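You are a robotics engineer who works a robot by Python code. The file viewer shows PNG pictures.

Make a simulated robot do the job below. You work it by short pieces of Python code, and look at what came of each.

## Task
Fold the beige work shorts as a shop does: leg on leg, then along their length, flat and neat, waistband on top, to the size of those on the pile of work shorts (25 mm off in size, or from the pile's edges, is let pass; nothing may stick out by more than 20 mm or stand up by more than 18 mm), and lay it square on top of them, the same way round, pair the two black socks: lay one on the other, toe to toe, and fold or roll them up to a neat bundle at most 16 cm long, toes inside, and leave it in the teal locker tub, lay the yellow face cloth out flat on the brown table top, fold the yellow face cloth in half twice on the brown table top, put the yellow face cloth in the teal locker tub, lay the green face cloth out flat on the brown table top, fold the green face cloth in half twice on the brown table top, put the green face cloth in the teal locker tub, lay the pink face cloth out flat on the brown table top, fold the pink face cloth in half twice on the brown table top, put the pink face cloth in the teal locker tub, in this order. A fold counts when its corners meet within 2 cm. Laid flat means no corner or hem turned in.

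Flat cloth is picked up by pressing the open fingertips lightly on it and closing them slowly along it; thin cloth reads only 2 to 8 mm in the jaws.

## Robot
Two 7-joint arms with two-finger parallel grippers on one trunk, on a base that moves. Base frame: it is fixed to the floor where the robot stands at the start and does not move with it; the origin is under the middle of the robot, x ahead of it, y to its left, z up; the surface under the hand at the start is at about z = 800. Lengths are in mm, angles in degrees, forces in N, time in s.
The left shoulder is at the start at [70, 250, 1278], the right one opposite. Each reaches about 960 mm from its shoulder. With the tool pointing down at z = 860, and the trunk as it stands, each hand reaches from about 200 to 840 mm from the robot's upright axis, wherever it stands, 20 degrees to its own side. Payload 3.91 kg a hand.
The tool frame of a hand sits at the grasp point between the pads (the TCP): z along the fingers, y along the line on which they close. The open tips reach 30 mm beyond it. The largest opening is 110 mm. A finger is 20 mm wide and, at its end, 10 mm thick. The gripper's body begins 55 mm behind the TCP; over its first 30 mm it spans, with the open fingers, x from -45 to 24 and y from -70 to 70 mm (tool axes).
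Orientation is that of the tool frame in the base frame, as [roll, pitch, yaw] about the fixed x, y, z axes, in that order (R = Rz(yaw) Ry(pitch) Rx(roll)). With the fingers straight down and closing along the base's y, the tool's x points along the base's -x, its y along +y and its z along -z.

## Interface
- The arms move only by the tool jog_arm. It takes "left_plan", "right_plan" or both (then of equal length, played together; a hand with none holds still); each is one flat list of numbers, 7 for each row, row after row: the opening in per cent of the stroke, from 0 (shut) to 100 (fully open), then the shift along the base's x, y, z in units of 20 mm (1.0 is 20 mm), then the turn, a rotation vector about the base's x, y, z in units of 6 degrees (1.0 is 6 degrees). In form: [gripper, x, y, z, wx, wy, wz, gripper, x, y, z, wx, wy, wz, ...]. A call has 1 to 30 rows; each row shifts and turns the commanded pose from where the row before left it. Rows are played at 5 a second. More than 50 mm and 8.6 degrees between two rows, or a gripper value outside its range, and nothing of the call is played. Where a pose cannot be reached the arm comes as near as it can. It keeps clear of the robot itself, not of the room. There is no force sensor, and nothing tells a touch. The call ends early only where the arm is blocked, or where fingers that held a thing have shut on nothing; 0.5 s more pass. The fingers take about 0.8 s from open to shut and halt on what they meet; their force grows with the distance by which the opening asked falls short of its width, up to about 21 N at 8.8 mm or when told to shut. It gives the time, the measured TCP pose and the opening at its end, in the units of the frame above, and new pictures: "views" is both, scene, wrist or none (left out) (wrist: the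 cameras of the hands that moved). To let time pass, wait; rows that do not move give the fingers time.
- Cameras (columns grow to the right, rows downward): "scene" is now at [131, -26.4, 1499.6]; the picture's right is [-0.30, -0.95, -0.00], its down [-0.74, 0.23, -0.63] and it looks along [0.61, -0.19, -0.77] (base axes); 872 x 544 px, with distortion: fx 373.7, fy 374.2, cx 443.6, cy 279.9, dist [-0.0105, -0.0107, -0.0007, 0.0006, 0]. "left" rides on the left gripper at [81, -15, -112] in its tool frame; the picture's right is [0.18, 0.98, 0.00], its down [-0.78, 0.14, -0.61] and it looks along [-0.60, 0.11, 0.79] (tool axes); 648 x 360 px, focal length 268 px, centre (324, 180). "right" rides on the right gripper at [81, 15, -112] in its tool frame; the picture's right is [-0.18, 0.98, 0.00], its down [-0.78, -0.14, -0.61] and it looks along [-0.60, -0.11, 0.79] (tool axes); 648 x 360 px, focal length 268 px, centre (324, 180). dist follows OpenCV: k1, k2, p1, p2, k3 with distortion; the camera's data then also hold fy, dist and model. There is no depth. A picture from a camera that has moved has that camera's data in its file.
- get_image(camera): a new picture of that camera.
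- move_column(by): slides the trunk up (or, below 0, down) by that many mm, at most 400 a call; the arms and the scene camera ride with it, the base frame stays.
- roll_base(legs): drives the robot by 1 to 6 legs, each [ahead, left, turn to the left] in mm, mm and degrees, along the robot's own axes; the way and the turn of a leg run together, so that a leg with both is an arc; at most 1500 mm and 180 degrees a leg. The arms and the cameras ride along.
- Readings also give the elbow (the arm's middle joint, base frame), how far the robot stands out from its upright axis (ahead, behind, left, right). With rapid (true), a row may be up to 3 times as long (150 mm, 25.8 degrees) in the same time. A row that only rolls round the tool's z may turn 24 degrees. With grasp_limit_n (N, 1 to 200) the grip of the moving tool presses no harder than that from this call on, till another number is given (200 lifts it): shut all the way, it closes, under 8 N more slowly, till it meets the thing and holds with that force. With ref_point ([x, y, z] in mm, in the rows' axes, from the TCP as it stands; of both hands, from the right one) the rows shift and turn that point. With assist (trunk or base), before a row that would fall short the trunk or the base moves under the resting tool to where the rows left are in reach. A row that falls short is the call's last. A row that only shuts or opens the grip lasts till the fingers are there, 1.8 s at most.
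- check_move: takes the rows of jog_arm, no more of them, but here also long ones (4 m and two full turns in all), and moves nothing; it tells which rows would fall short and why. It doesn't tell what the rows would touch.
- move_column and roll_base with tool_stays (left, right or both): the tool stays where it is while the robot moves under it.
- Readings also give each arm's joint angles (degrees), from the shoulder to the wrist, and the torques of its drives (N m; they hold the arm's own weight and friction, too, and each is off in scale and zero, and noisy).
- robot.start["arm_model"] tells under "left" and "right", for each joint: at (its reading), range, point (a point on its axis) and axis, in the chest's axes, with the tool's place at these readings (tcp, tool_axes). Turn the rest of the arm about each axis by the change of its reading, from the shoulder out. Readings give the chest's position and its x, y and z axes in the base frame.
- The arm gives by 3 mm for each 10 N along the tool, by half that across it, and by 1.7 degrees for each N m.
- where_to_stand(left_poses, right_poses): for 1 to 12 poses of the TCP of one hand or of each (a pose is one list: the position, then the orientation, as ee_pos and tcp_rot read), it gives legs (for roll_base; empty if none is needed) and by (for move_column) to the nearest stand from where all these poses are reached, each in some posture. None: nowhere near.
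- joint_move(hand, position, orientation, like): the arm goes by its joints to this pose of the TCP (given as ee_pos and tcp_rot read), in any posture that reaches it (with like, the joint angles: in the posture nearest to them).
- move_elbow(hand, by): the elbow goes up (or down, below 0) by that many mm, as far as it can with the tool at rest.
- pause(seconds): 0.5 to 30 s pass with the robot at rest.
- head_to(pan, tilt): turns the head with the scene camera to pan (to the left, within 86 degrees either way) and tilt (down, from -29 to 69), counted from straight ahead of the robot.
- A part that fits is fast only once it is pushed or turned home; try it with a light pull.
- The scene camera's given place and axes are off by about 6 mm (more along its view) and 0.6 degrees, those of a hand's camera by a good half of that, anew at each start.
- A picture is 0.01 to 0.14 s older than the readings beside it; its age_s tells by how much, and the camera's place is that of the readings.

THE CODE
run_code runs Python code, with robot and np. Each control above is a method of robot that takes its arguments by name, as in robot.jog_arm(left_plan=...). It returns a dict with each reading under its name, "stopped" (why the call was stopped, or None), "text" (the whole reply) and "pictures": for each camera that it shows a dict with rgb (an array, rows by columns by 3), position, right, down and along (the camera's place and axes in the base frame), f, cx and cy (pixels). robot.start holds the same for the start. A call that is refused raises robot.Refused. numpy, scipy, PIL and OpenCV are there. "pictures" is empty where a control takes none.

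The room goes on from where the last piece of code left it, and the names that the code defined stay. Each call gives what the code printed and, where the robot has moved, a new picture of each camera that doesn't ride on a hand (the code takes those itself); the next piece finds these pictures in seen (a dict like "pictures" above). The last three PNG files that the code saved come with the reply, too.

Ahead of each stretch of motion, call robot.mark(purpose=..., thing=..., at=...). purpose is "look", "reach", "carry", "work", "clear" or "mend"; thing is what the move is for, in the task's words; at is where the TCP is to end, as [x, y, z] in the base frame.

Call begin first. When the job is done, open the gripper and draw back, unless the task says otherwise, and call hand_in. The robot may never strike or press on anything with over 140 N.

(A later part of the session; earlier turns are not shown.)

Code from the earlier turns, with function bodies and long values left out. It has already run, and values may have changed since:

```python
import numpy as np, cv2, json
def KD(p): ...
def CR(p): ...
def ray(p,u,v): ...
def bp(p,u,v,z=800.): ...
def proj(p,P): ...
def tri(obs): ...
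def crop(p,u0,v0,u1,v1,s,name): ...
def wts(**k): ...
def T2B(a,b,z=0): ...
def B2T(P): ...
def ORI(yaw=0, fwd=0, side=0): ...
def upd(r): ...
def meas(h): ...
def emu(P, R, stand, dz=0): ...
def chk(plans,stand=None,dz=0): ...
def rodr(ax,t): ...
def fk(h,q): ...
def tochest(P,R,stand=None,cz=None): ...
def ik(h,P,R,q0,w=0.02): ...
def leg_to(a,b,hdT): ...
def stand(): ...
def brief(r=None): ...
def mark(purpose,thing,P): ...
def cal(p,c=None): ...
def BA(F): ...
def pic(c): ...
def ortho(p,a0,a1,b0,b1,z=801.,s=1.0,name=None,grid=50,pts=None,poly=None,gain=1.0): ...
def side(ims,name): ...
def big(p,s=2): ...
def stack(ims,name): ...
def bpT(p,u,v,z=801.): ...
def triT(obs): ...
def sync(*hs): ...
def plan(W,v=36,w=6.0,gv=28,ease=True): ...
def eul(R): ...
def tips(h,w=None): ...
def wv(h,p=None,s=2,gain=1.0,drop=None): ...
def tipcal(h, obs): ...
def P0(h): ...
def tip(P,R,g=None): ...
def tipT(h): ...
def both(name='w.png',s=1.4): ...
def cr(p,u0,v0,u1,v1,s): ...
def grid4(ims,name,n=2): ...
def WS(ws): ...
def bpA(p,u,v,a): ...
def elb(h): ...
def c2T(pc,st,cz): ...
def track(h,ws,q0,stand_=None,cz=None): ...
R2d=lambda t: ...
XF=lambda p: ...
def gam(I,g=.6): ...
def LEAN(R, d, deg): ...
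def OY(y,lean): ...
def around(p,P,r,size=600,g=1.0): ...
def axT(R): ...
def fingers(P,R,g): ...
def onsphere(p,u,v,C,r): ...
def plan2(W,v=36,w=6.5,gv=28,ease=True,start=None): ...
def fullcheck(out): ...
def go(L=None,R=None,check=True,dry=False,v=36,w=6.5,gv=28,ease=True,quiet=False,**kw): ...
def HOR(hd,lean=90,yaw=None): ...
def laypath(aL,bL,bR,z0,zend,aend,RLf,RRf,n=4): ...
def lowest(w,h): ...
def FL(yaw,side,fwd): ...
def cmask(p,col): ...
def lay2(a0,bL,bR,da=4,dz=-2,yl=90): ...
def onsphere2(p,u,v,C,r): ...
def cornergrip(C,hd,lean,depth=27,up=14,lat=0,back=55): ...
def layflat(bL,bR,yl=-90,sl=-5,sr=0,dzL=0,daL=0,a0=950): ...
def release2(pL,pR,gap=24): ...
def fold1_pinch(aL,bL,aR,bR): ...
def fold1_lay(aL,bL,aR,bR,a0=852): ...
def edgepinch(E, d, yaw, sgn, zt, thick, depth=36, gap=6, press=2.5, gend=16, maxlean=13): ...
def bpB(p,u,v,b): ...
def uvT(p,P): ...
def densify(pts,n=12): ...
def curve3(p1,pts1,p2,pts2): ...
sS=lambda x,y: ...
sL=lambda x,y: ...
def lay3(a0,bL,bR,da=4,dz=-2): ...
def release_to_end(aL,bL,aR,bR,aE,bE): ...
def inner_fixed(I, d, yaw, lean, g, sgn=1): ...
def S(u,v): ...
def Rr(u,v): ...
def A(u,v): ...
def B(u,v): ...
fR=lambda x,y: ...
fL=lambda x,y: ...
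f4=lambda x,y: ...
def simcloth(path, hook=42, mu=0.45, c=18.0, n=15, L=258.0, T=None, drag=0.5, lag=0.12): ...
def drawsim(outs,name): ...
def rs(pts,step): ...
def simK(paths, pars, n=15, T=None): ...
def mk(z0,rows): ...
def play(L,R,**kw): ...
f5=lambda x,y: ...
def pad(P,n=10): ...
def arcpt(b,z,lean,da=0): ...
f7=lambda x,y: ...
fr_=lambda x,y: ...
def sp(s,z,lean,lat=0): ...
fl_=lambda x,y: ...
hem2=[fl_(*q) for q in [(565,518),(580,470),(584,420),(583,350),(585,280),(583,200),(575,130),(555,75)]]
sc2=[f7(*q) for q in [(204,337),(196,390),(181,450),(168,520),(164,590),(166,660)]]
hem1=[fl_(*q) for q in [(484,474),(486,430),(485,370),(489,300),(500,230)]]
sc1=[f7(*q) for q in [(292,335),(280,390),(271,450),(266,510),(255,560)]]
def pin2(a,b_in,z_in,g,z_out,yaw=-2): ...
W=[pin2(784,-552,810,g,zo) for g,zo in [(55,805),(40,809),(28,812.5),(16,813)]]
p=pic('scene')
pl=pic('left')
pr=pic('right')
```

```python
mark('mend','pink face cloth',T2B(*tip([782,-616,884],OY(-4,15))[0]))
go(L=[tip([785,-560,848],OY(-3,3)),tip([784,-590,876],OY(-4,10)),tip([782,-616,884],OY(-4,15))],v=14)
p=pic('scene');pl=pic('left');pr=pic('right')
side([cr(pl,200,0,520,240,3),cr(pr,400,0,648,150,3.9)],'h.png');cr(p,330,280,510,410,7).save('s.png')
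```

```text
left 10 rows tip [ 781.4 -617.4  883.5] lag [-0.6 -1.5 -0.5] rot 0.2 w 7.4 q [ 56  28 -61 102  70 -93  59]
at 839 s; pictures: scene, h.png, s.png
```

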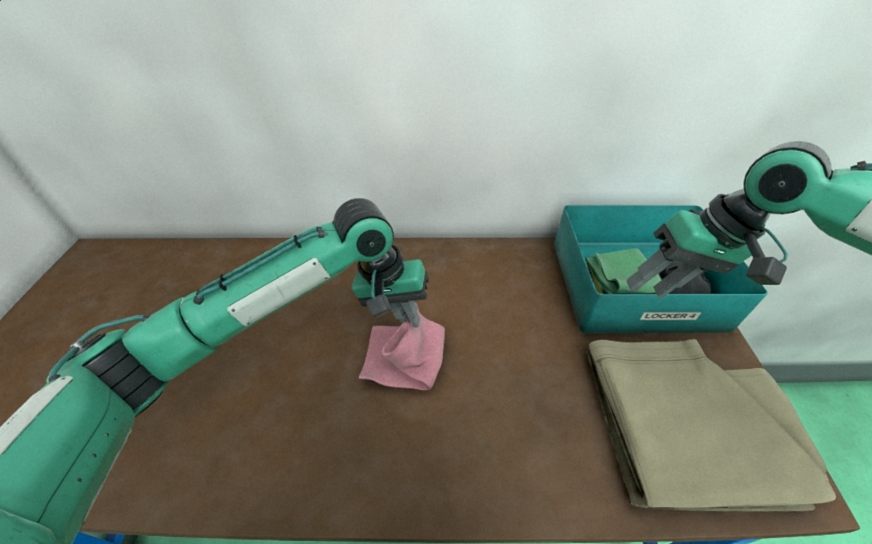

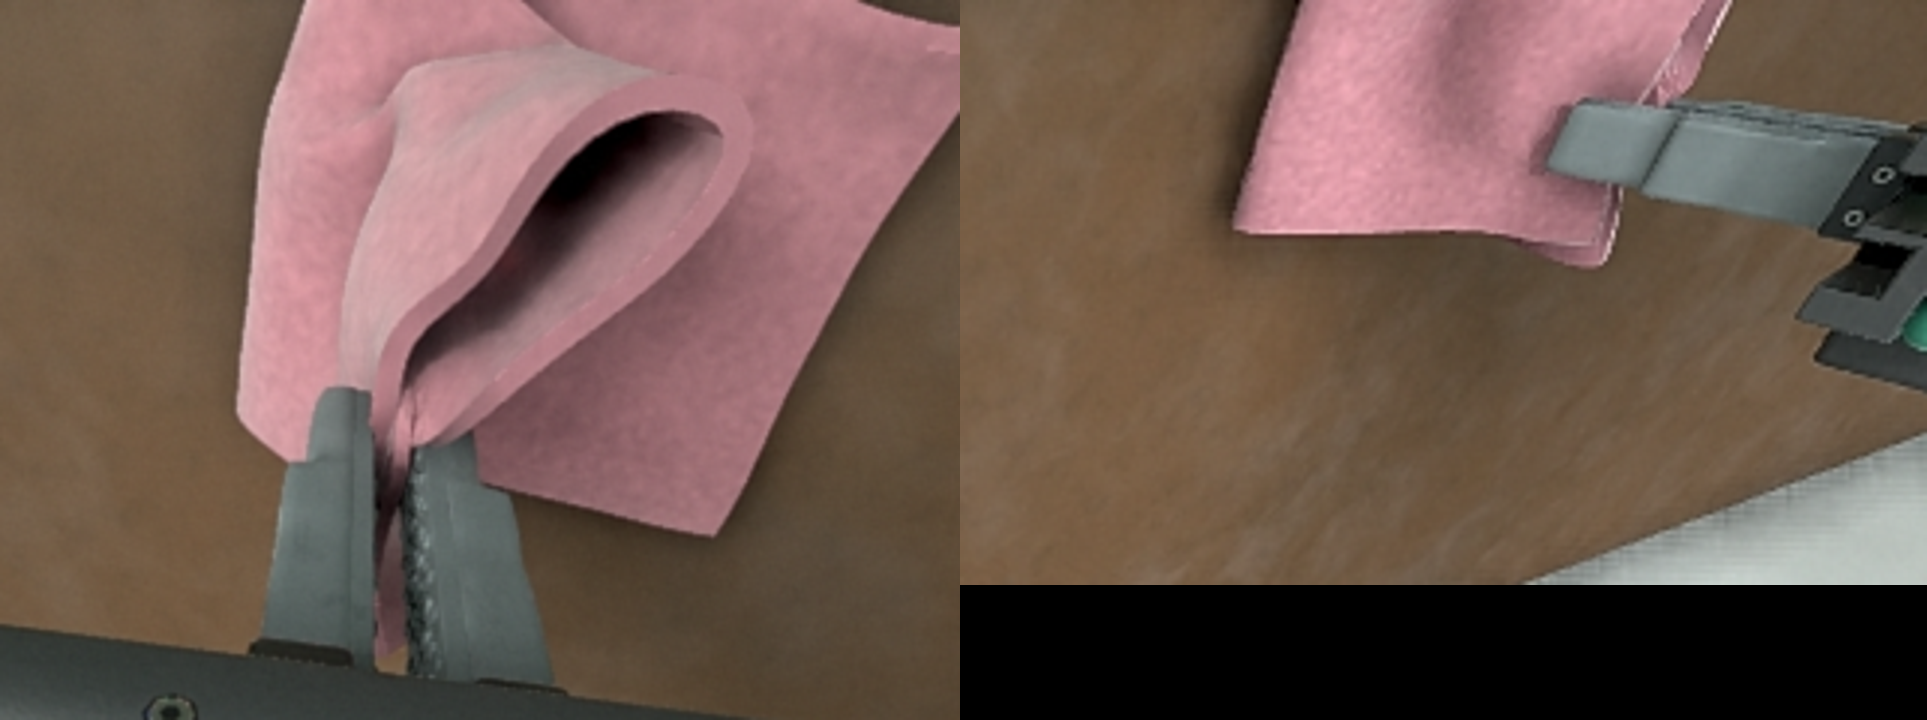

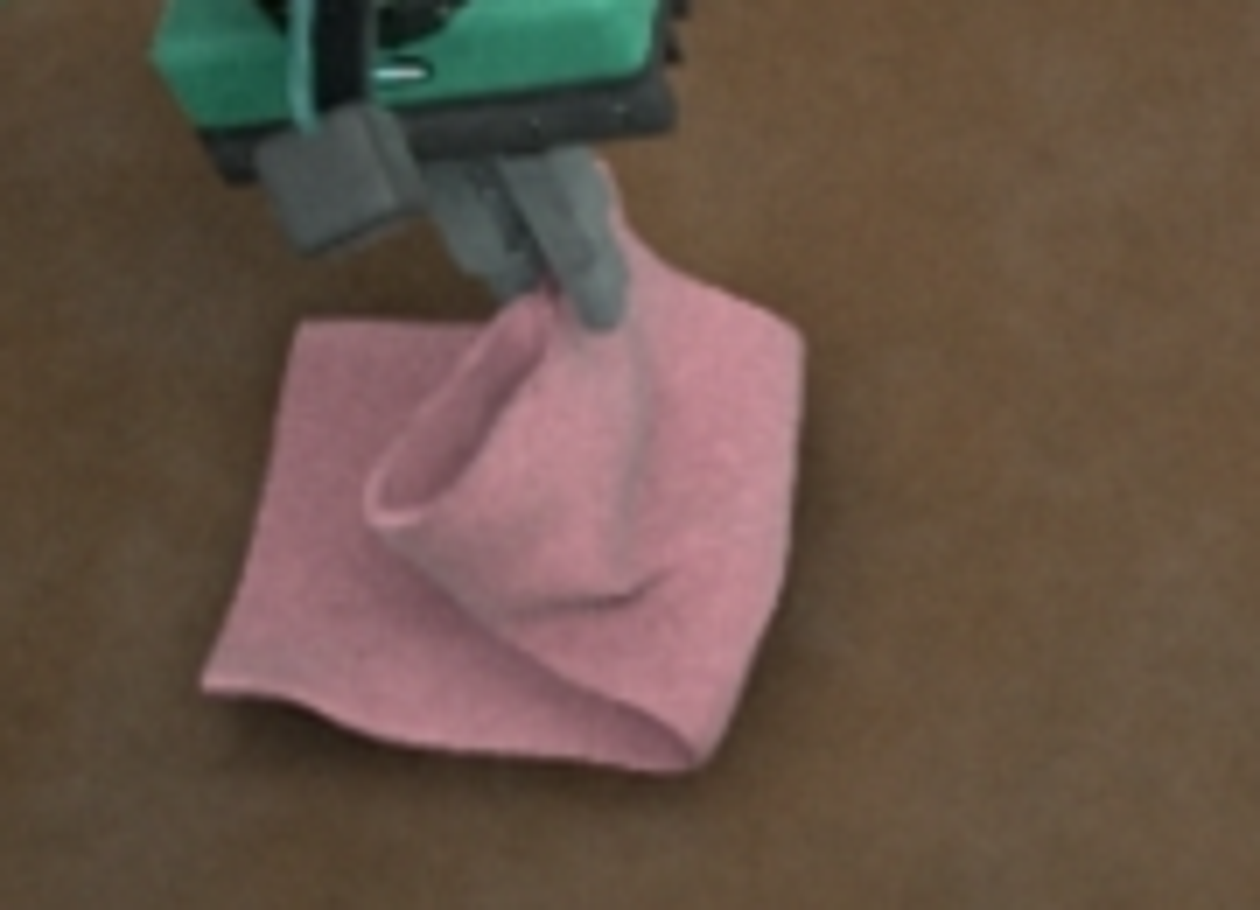

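```python
mark('mend','pink face cloth',T2B(*tip([789,-567,825],OY(-5,44))[0]))
go(L=[tip([786,-590,868],OY(-5,28)),tip([788,-573,844],OY(-5,39)),tip([789,-567,825],OY(-5,44))],v=12)
p=pic('scene');pl=pic('left');pr=pic('right')
side([cr(pl,200,0,520,240,3),cr(pr,400,0,648,150,3.9)],'h.png');cr(p,330,280,510,410,7).save('s.png')
```

```text
left 10 rows tip [ 788.6 -567.4  824.9] lag [-0.4 -0.4 -0.1] rot 0.0 w 7.4 q [ 38  38 -47  95  89 -72  31]
at 841 s; pictures: scene, h.png, s.png
```

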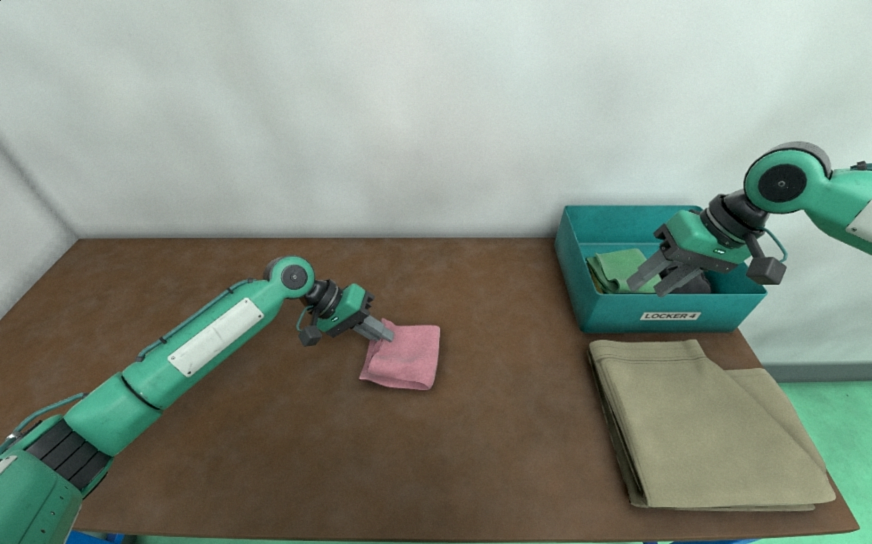

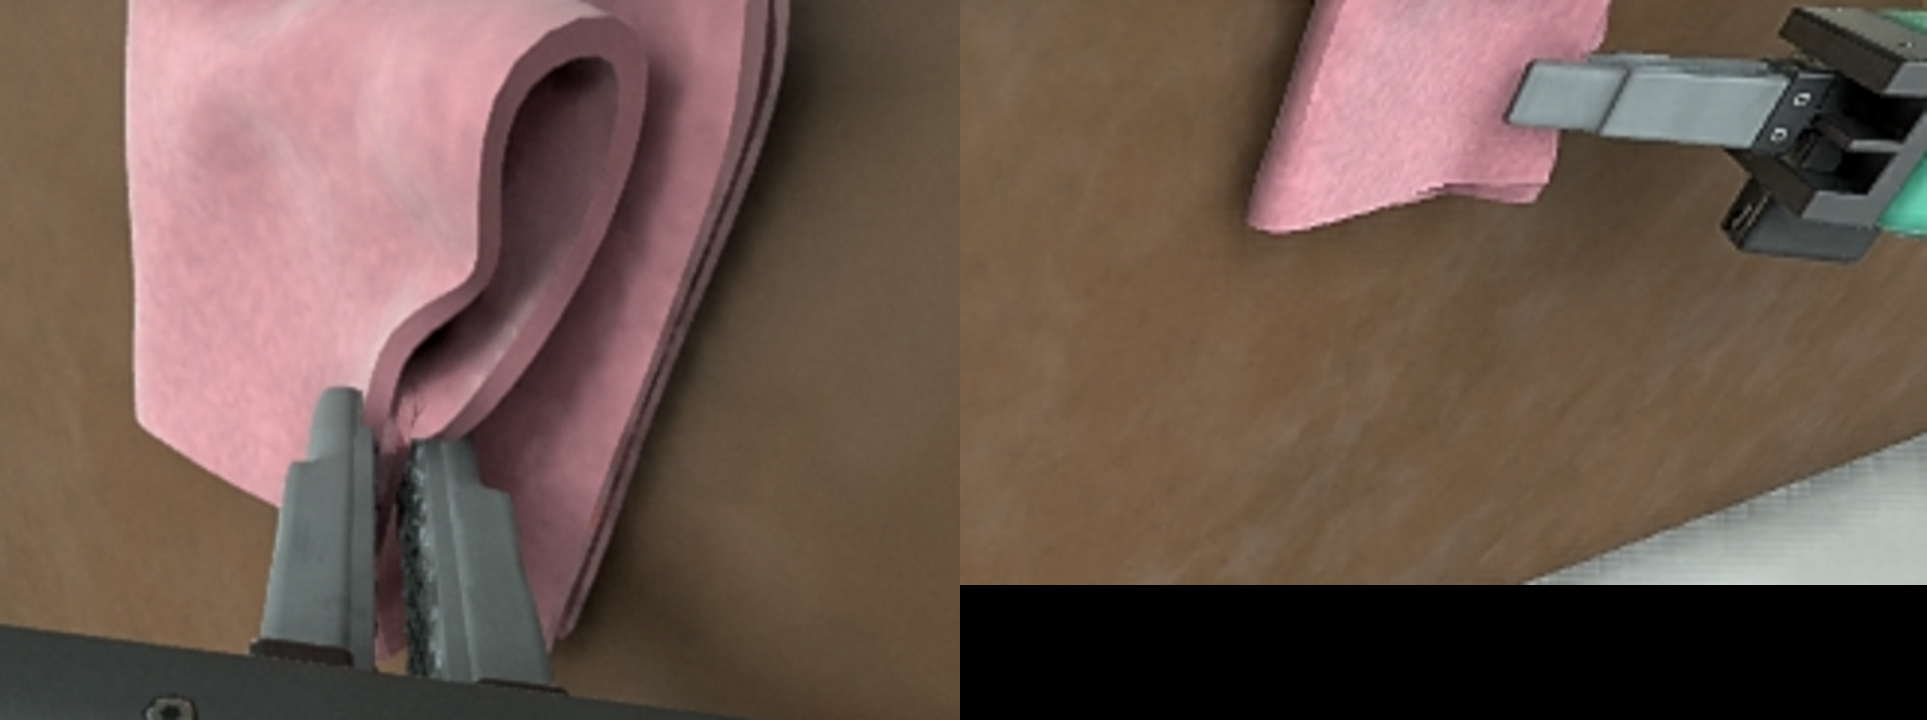

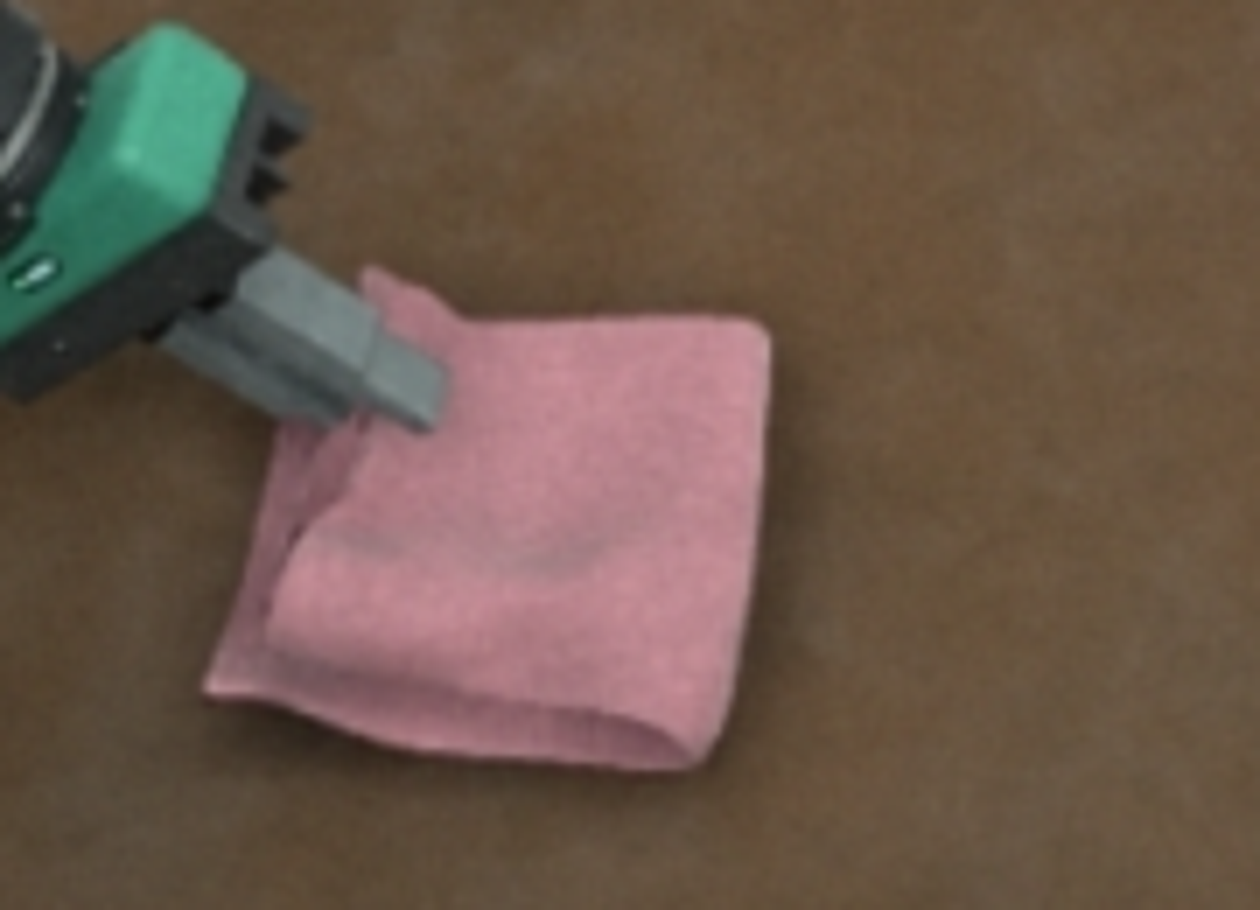

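```python
R44=OY(-5,44)
mark('clear','pink face cloth',T2B(*tip([796,-490,866],OY(-4,34))[0]))
go(L=[tip([788,-570,832],R44,30),tip([791,-520,833],R44,32),tip([796,-490,866],OY(-4,34),34)],v=[6,12,18],gv=10)
upd(robot.pause(seconds=0.6))
p=pic('scene');pl=pic('left');pr=pic('right')
side([cr(pl,150,0,470,240,3),cr(pr,400,0,648,150,3.9)],'h.png');cr(p,330,280,510,410,7).save('s.png')
```

```text
left 12 rows tip [ 795.  -491.3  865.8] lag [-0.9 -1.3 -0.3] rot 0.2 w 32.8 q [ 44  46 -47  99  88 -80  34]
at 846 s; pictures: scene, h.png, s.png
```

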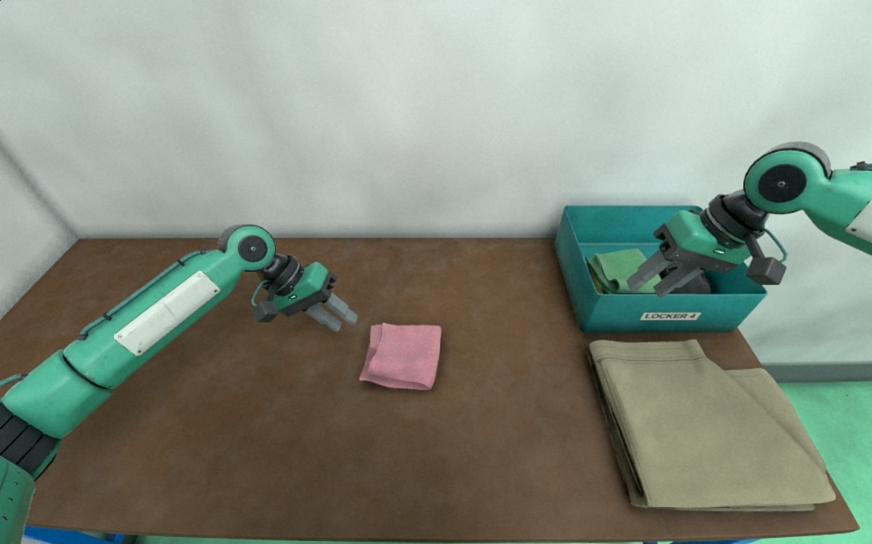

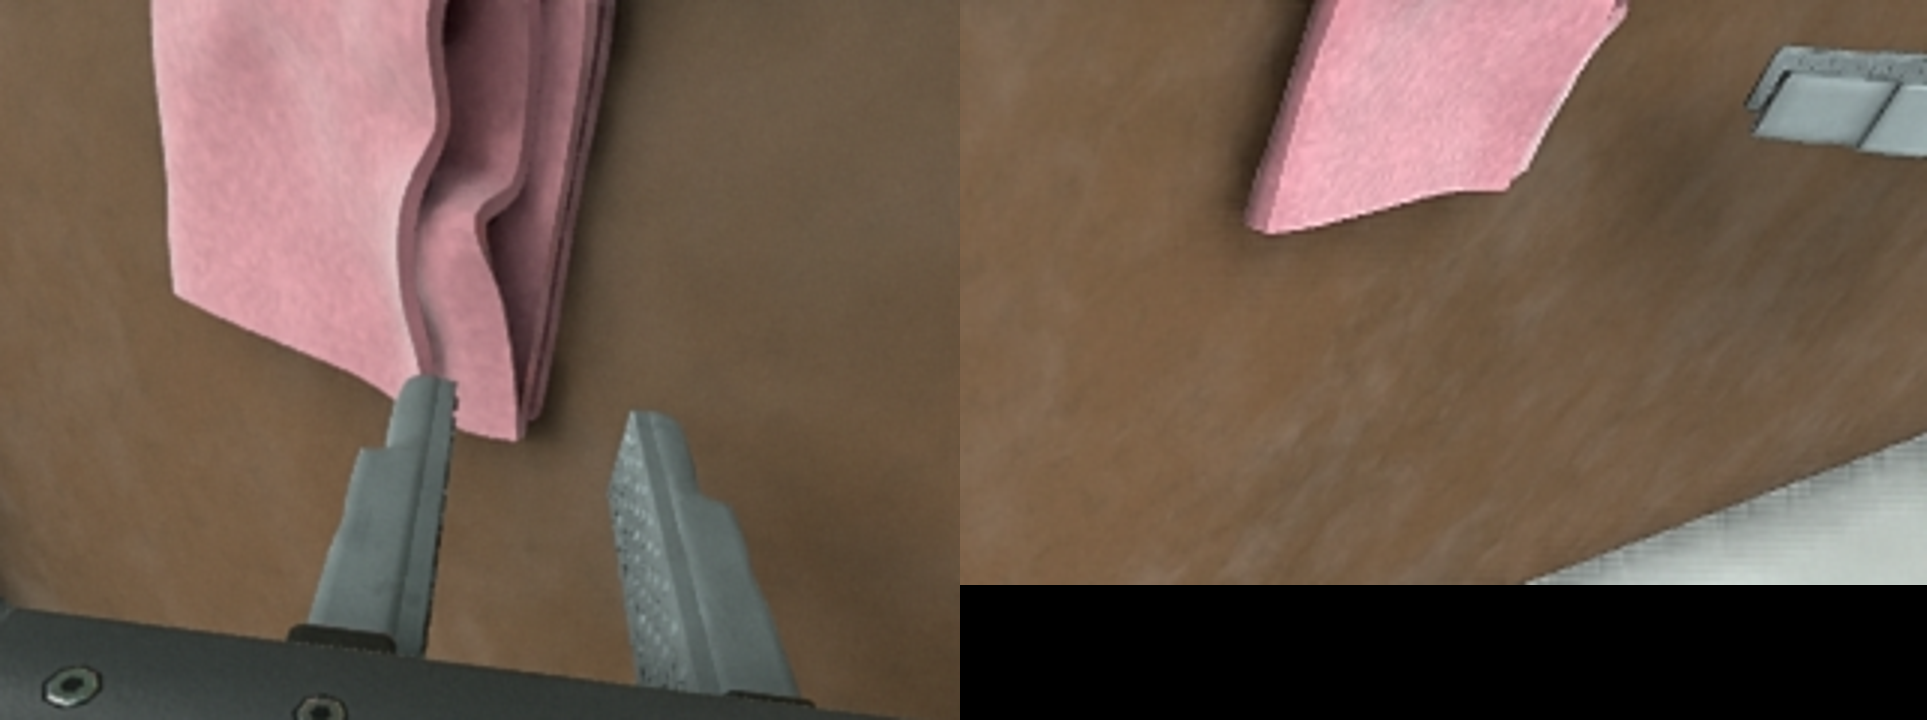

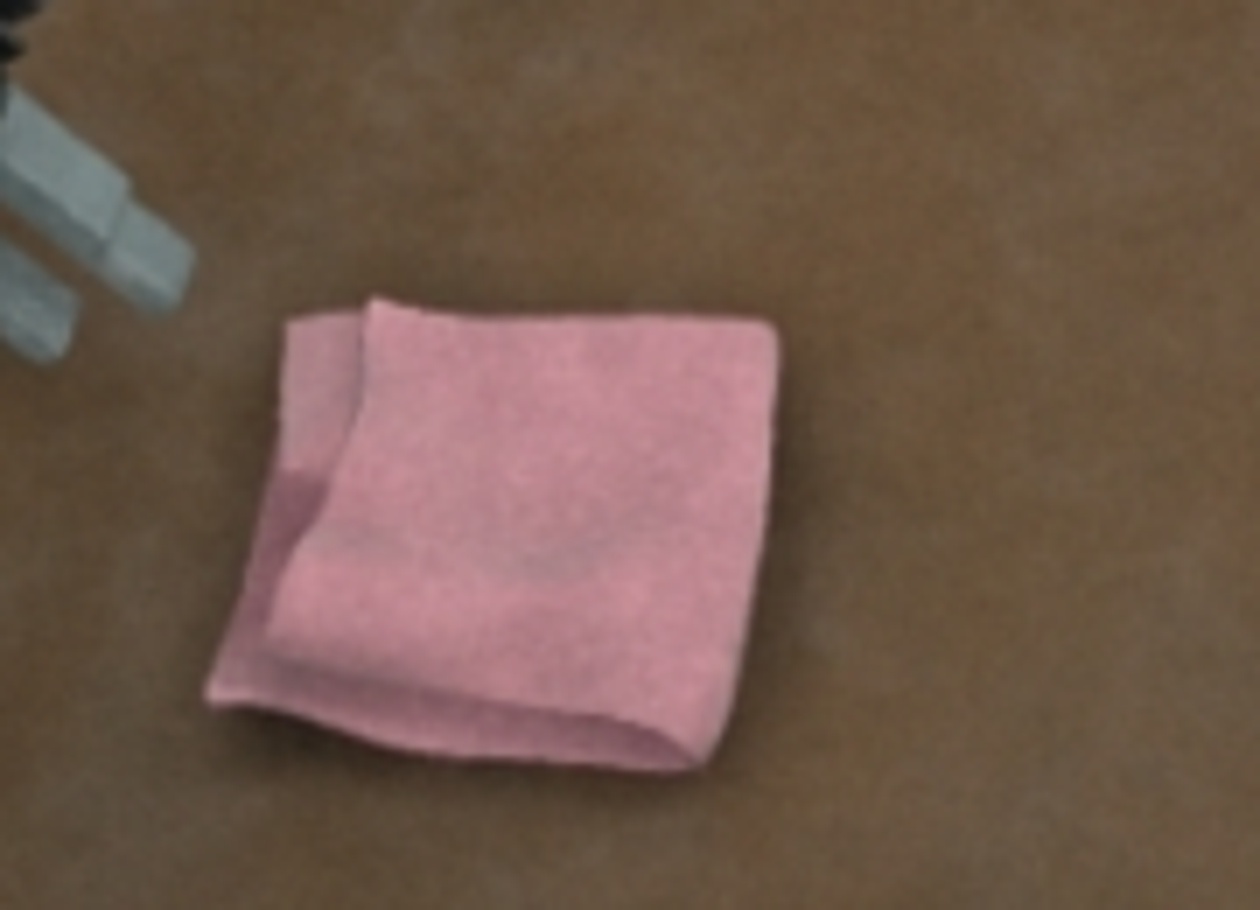

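```python
print('T2',triT([(p,*f7(287,323)),(pl,*fl_(518,440))]))
print('T1',triT([(p,*f7(374,298)),(pr,*fr_(1507,188))]))
print('B',bpT(pl,*fl_(530,418),809),bpT(pl,*fl_(540,416),805))
hem1=[fl_(*q) for q in [(422,365),(405,310),(398,240),(408,180),(432,130),(435,70),(428,10)]]
sc1=[f7(*q) for q in [(374,298),(367,340),(365,390),(345,450),(325,505),(295,550),(268,620)]]
for r in curve3(pl,hem1,p,sc1): print('T1',r)
hem2=[fl_(*q) for q in [(514,380),(500,300),(476,225),(515,180),(527,100),(528,20)]]
sc2=[f7(*q) for q in [(287,323),(283,400),(281,465),(290,490),(275,560),(262,620)]]
for r in curve3(pl,hem2,p,sc2): print('T2',r)
print('spine',bpT(p,*f7(778,335),812),bpT(p,*f7(757,560),812),bpT(p,*f7(708,760),812),'Bn',bpT(p,*f7(206,692),821),'loop',bpT(p,*f7(268,640),835))
cr(pl,250,0,380,170,7).save('h.png')
```

```text
T2 (array([ 828.4, -526.8,  812. ]), array([0.5, 0.5]))
T1 (array([ 829.1, -553.1,  816.9]), array([3.2, 3.2]))
B [ 822.4 -525.8  809. ] [ 822.8 -524.9  805. ]
T1 (array([ 811.2, -553.6,  824.2]), array([0., 0.]))
T1 (array([ 795.1, -555.7,  830. ]), array([0.2, 0.2]))
T1 (array([ 776.3, -555.1,  834.4]), array([0.2, 0.2]))
T1 (array([ 762.2, -552.7,  834.4]), array([0.3, 0.3]))
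T1 (array([ 750.8, -548.8,  831.1]), array([0., 0.]))
T1 (array([ 738.6, -545.6,  835.3]), array([0.2, 0.2]))
T1 (array([ 728.1, -544.6,  840. ]), array([0.3, 0.3]))
T2 (array([ 809.9, -529. ,  814.8]), array([0.2, 0.2]))
T2 (array([ 787.3, -532.4,  820.8]), array([0.2, 0.2]))
T2 (array([ 768.7, -535.8,  829.4]), array([0., 0.]))
T2 (array([ 760.5, -535.7,  815.1]), array([0.3, 0.3]))
T2 (array([ 743.1, -534.8,  814.9]), array([0.1, 0.1]))
T2 (array([ 727.7, -534.8,  817.8]), array([0., 0.]))
spine [ 823.1 -670.4  812. ] [ 747.9 -665.2  812. ] [ 689.  -653.3  812. ] Bn [ 703.4 -524.   821. ] loop [ 710.3 -541.2  835. ]
at 846 s; pictures: h.png
```

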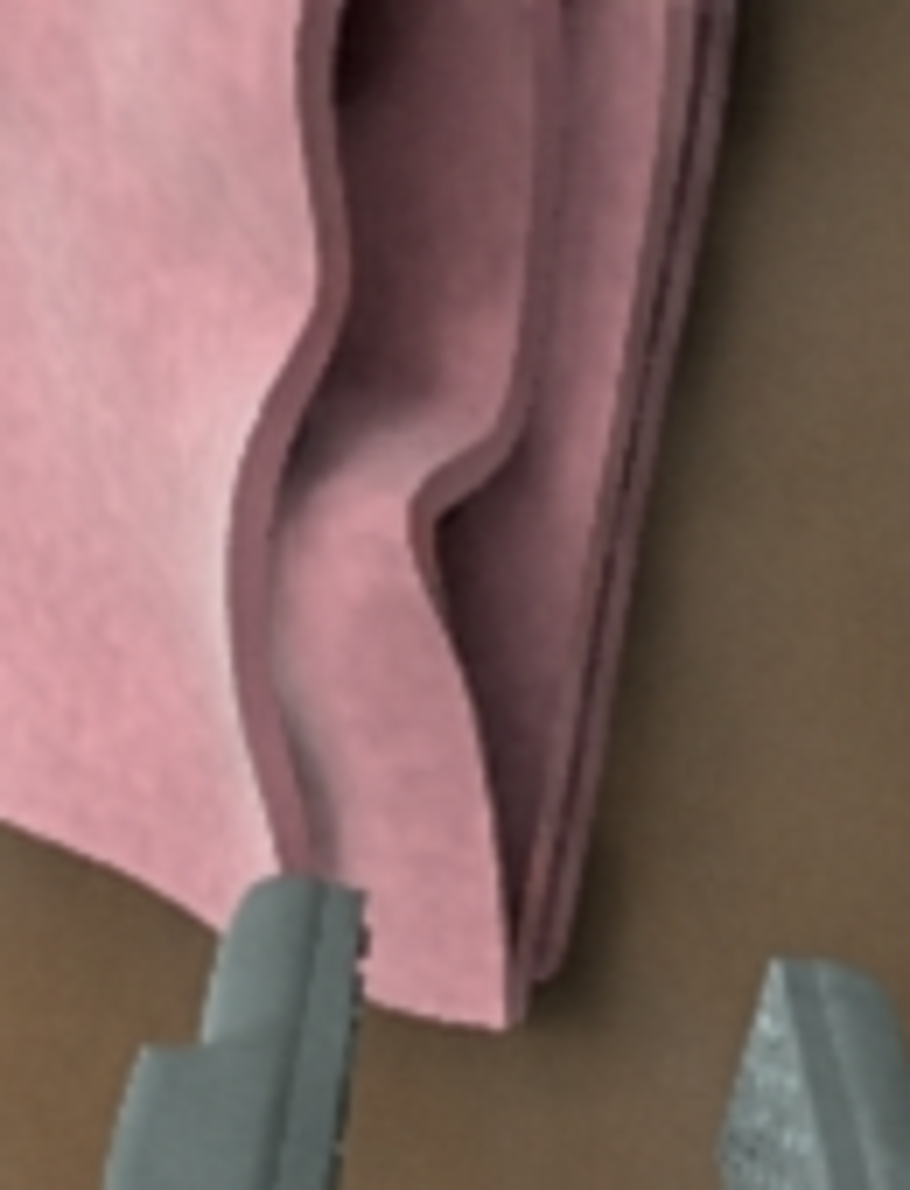

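```python
W=[pin2(812,-579,810,g,zo,yaw=-3) for g,zo in [(34,815),(24,815),(13,814)]]
for w in W: print(fingers(*w))
mark('mend','pink face cloth',T2B(*tip(*W[-1])[0]))
go(L=[tip([808,-540,866],OY(-3,10),34),tip(np.array(W[0][0])+[0,0,26],W[0][1],34),tip(*W[0])],v=[20,16,7])
go(L=[tip(*W[1]),tip(*W[2]),(None,None,0)],v=6,gv=5,ease=False)
p=pic('scene');pl=pic('left');pr=pic('right')
side([cr(pl,200,0,520,240,3),cr(pr,400,0,648,150,3.9)],'h.png')
```

```text
(array([ 811.7, -583.9,  810. ]), array([ 814. , -540.2,  815. ]))
(array([ 811.7, -583.8,  810. ]), array([ 813.5, -550.2,  815. ]))
(array([ 811.7, -583.8,  810. ]), array([ 812.9, -561.2,  814. ]))
left 13 rows tip [ 812.3 -564.3  814.8] lag [-0.6 -2.2  2.3] rot 0.2 w 32.8 q [  58   25  -70   92   58 -101   57]
left 6 rows tip [ 812.1 -575.5  813.8] lag [-0.  -3.1  1.8] rot 0.5 w 4.3 q [  60   22  -73   90   57 -103   59]
at 851 s; pictures: scene, h.png
```

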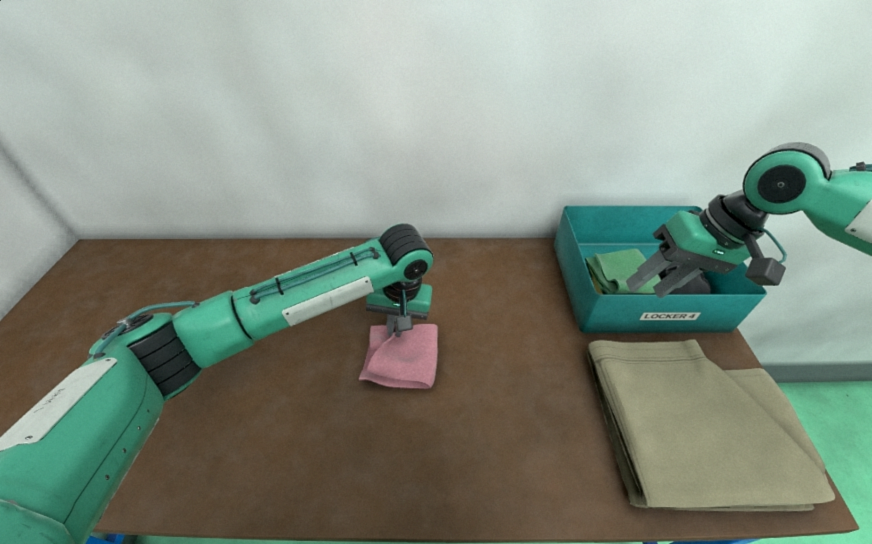

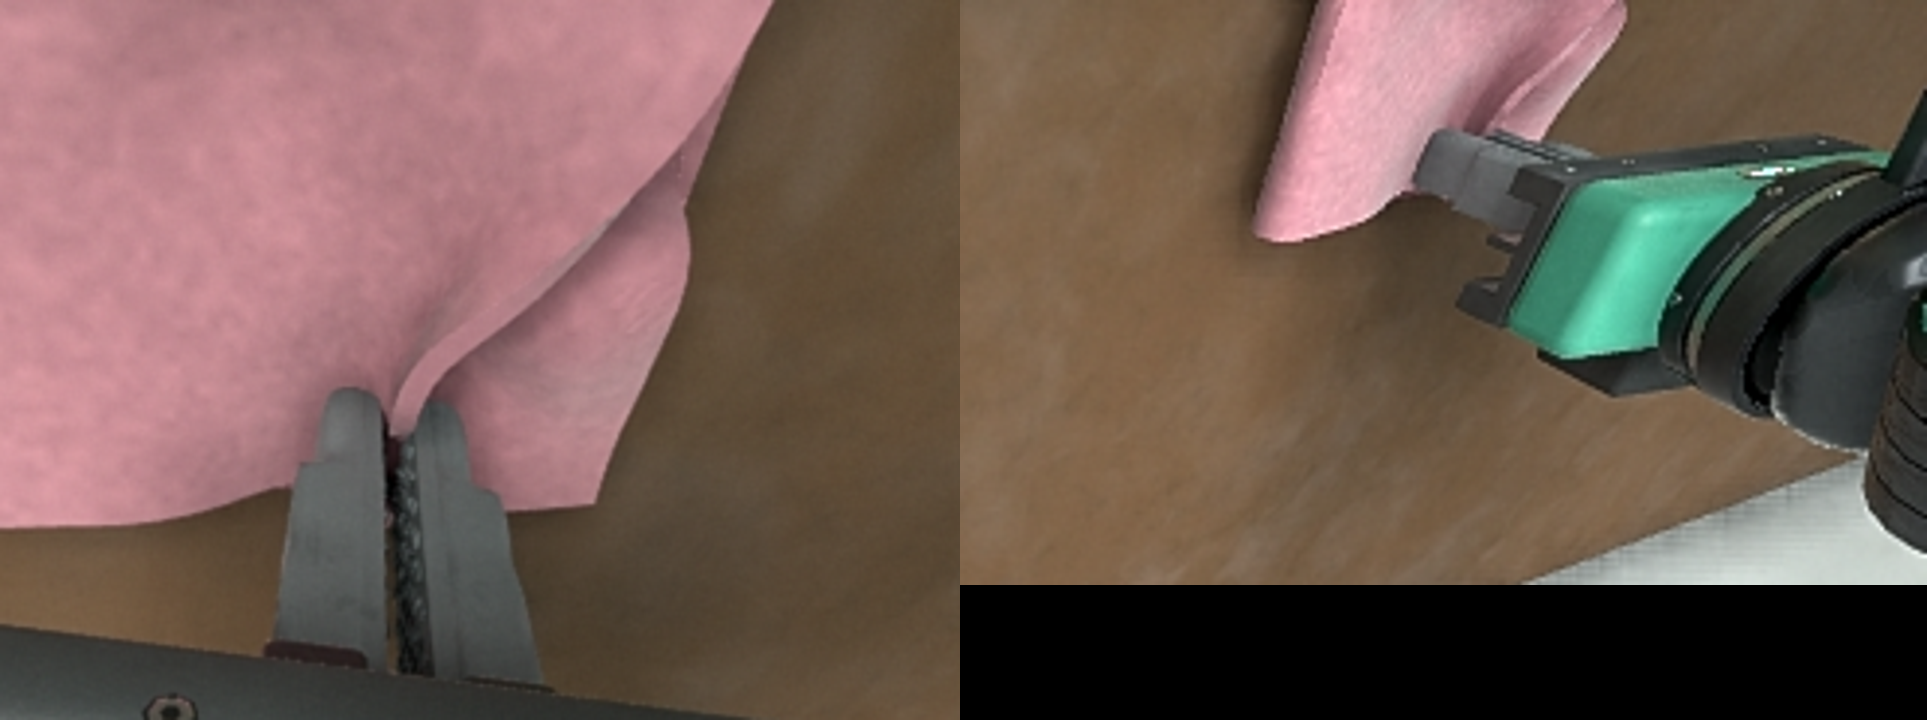

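```python
mark('mend','pink face cloth',T2B(*tip([811,-546,826],OY(-3,32))[0]))
go(L=[tip([810,-583,848],OY(-3,2)),tip([809,-588,872],OY(-3,12)),tip([810,-564,860],OY(-3,22)),tip([811,-550,841],OY(-3,29)),tip([811,-546,826],OY(-3,32))],v=12)
p=pic('scene');pl=pic('left');pr=pic('right')
side([cr(pl,200,0,520,240,3),cr(pr,400,0,648,150,3.9)],'h.png');cr(p,330,280,510,410,7).save('s.png')
```

```text
left 14 rows tip [ 810.4 -547.1  825.6] lag [-0.6 -1.1 -0.4] rot 0.2 w 4.3 q [ 43  37 -50  94  80 -78  38]
at 854 s; pictures: scene, h.png, s.png
```

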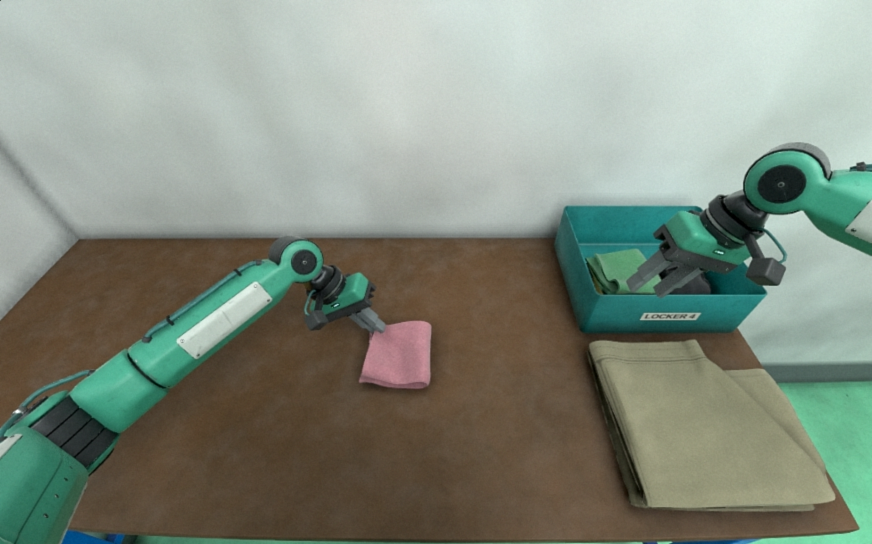

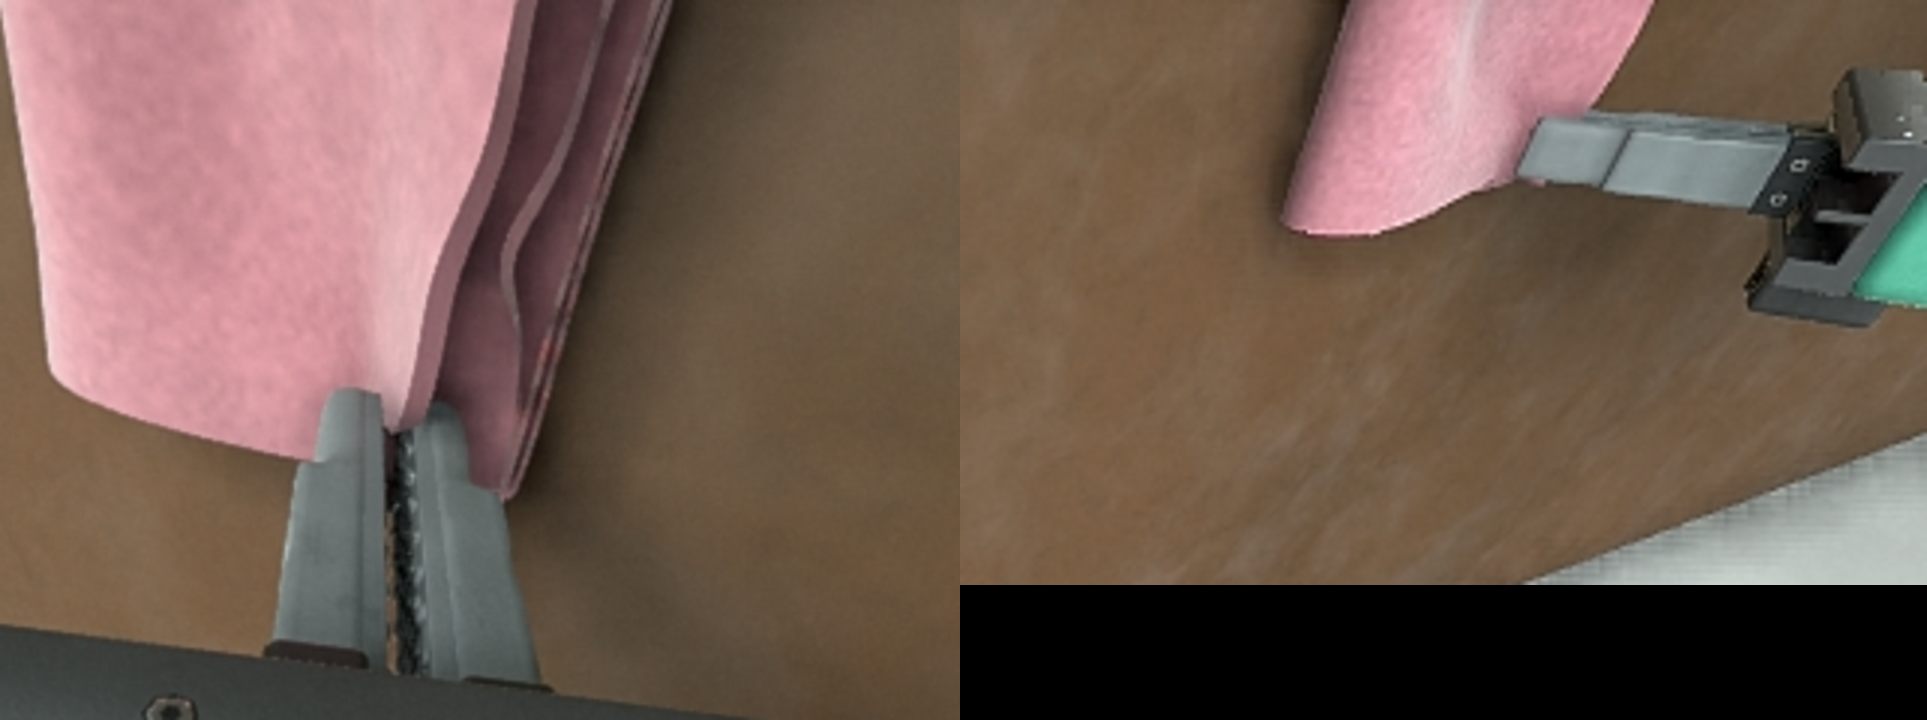

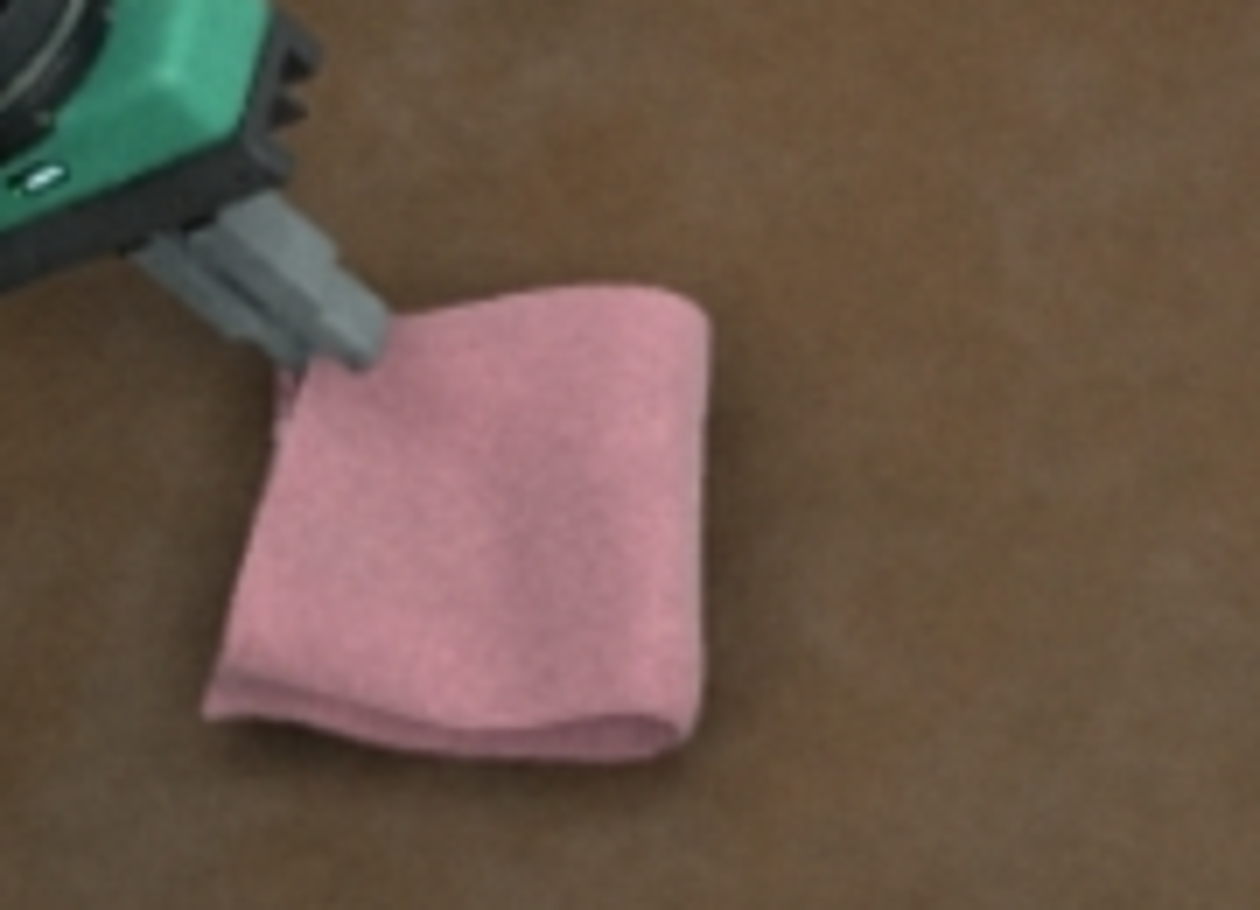

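```python
g3=lambda x,y:(200+x/3,y/3)
print('T2/B',bpT(pl,*g3(500,492),813),bpT(pl,*g3(512,497),806))
hem1=[g3(*q) for q in [(412,400),(428,300),(450,220),(490,140),(515,20)]]
sc1=[f7(*q) for q in [(312,355),(290,420),(265,500),(243,580),(222,670)]]
for r in curve3(pl,hem1,p,sc1): print('T1',r)
print('spine',bpT(p,*f7(710,330),815),bpT(p,*f7(702,560),815),bpT(p,*f7(698,720),815),'Bn',bpT(p,*f7(204,716),818))
cr(pl,290,100,400,190,11).save('h.png')
```

```text
T2/B [ 818.7 -525.8  813. ] [ 822.9 -525.   806. ]
T1 (array([ 795.6, -539.7,  833.6]), array([0., 0.]))
T1 (array([ 776.2, -538.3,  837.7]), array([0.3, 0.3]))
T1 (array([ 763.3, -536.7,  837.9]), array([0.1, 0.1]))
T1 (array([ 752.3, -534.3,  835.1]), array([0.3, 0.3]))
T1 (array([ 737.6, -533.4,  836.3]), array([0., 0.]))
spine [ 823.4 -650.8  815. ] [ 746.6 -650.4  815. ] [ 699.1 -650.6  815. ] Bn [ 698.7 -523.7  818. ]
at 854 s; pictures: h.png
```

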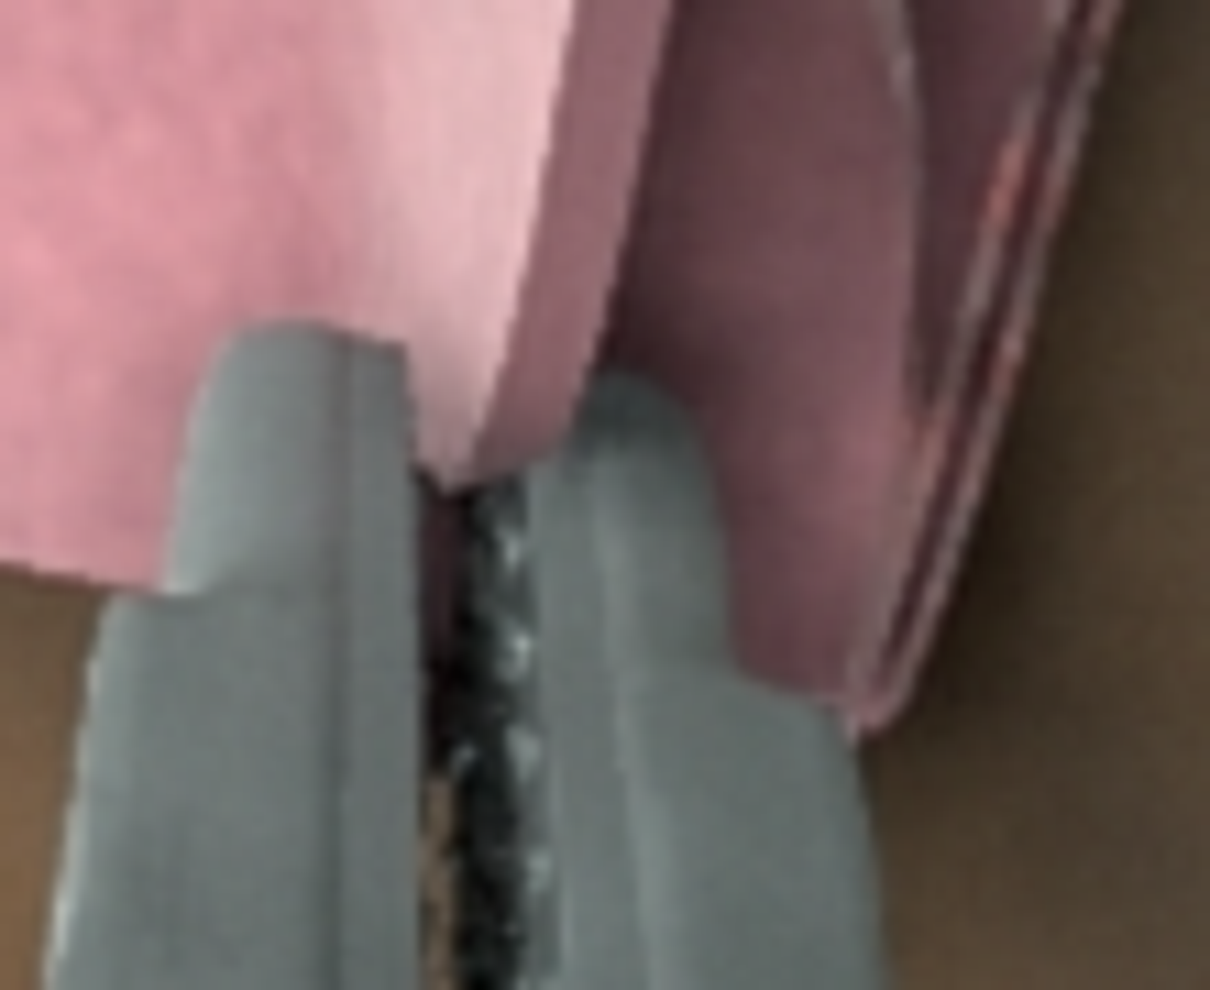

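```python
R40=OY(-3,42)
go(L=[tip([812,-541,832],OY(-3,37)),tip([813,-537,824],R40)],v=6)
mark('clear','pink face cloth',T2B(*tip([790,-470,868],OY(-3,36))[0]))
go(L=[tip([813,-541,829],R40,20),tip([811,-506,830],R40,24),tip([790,-470,868],OY(-3,36),34)],v=[6,12,18],gv=8)
upd(robot.pause(seconds=0.8))
p=pic('scene');pl=pic('left');pr=pic('right')
side([cr(pl,150,0,470,240,3),cr(pr,400,0,648,150,3.9)],'h.png');cr(p,330,280,510,410,7).save('s.png')
```

```text
left 5 rows tip [ 812.5 -538.8  823.4] lag [-0.4 -1.8 -0.6] rot 0.3 w 4.3 q [ 40  39 -46  92  89 -74  29]
left 10 rows tip [ 789.4 -471.1  867.4] lag [-0.6 -1.2 -0.6] rot 0.2 w 33.9 q [ 40  48 -44  99  90 -79  33]
at 859 s; pictures: scene, h.png, s.png
```

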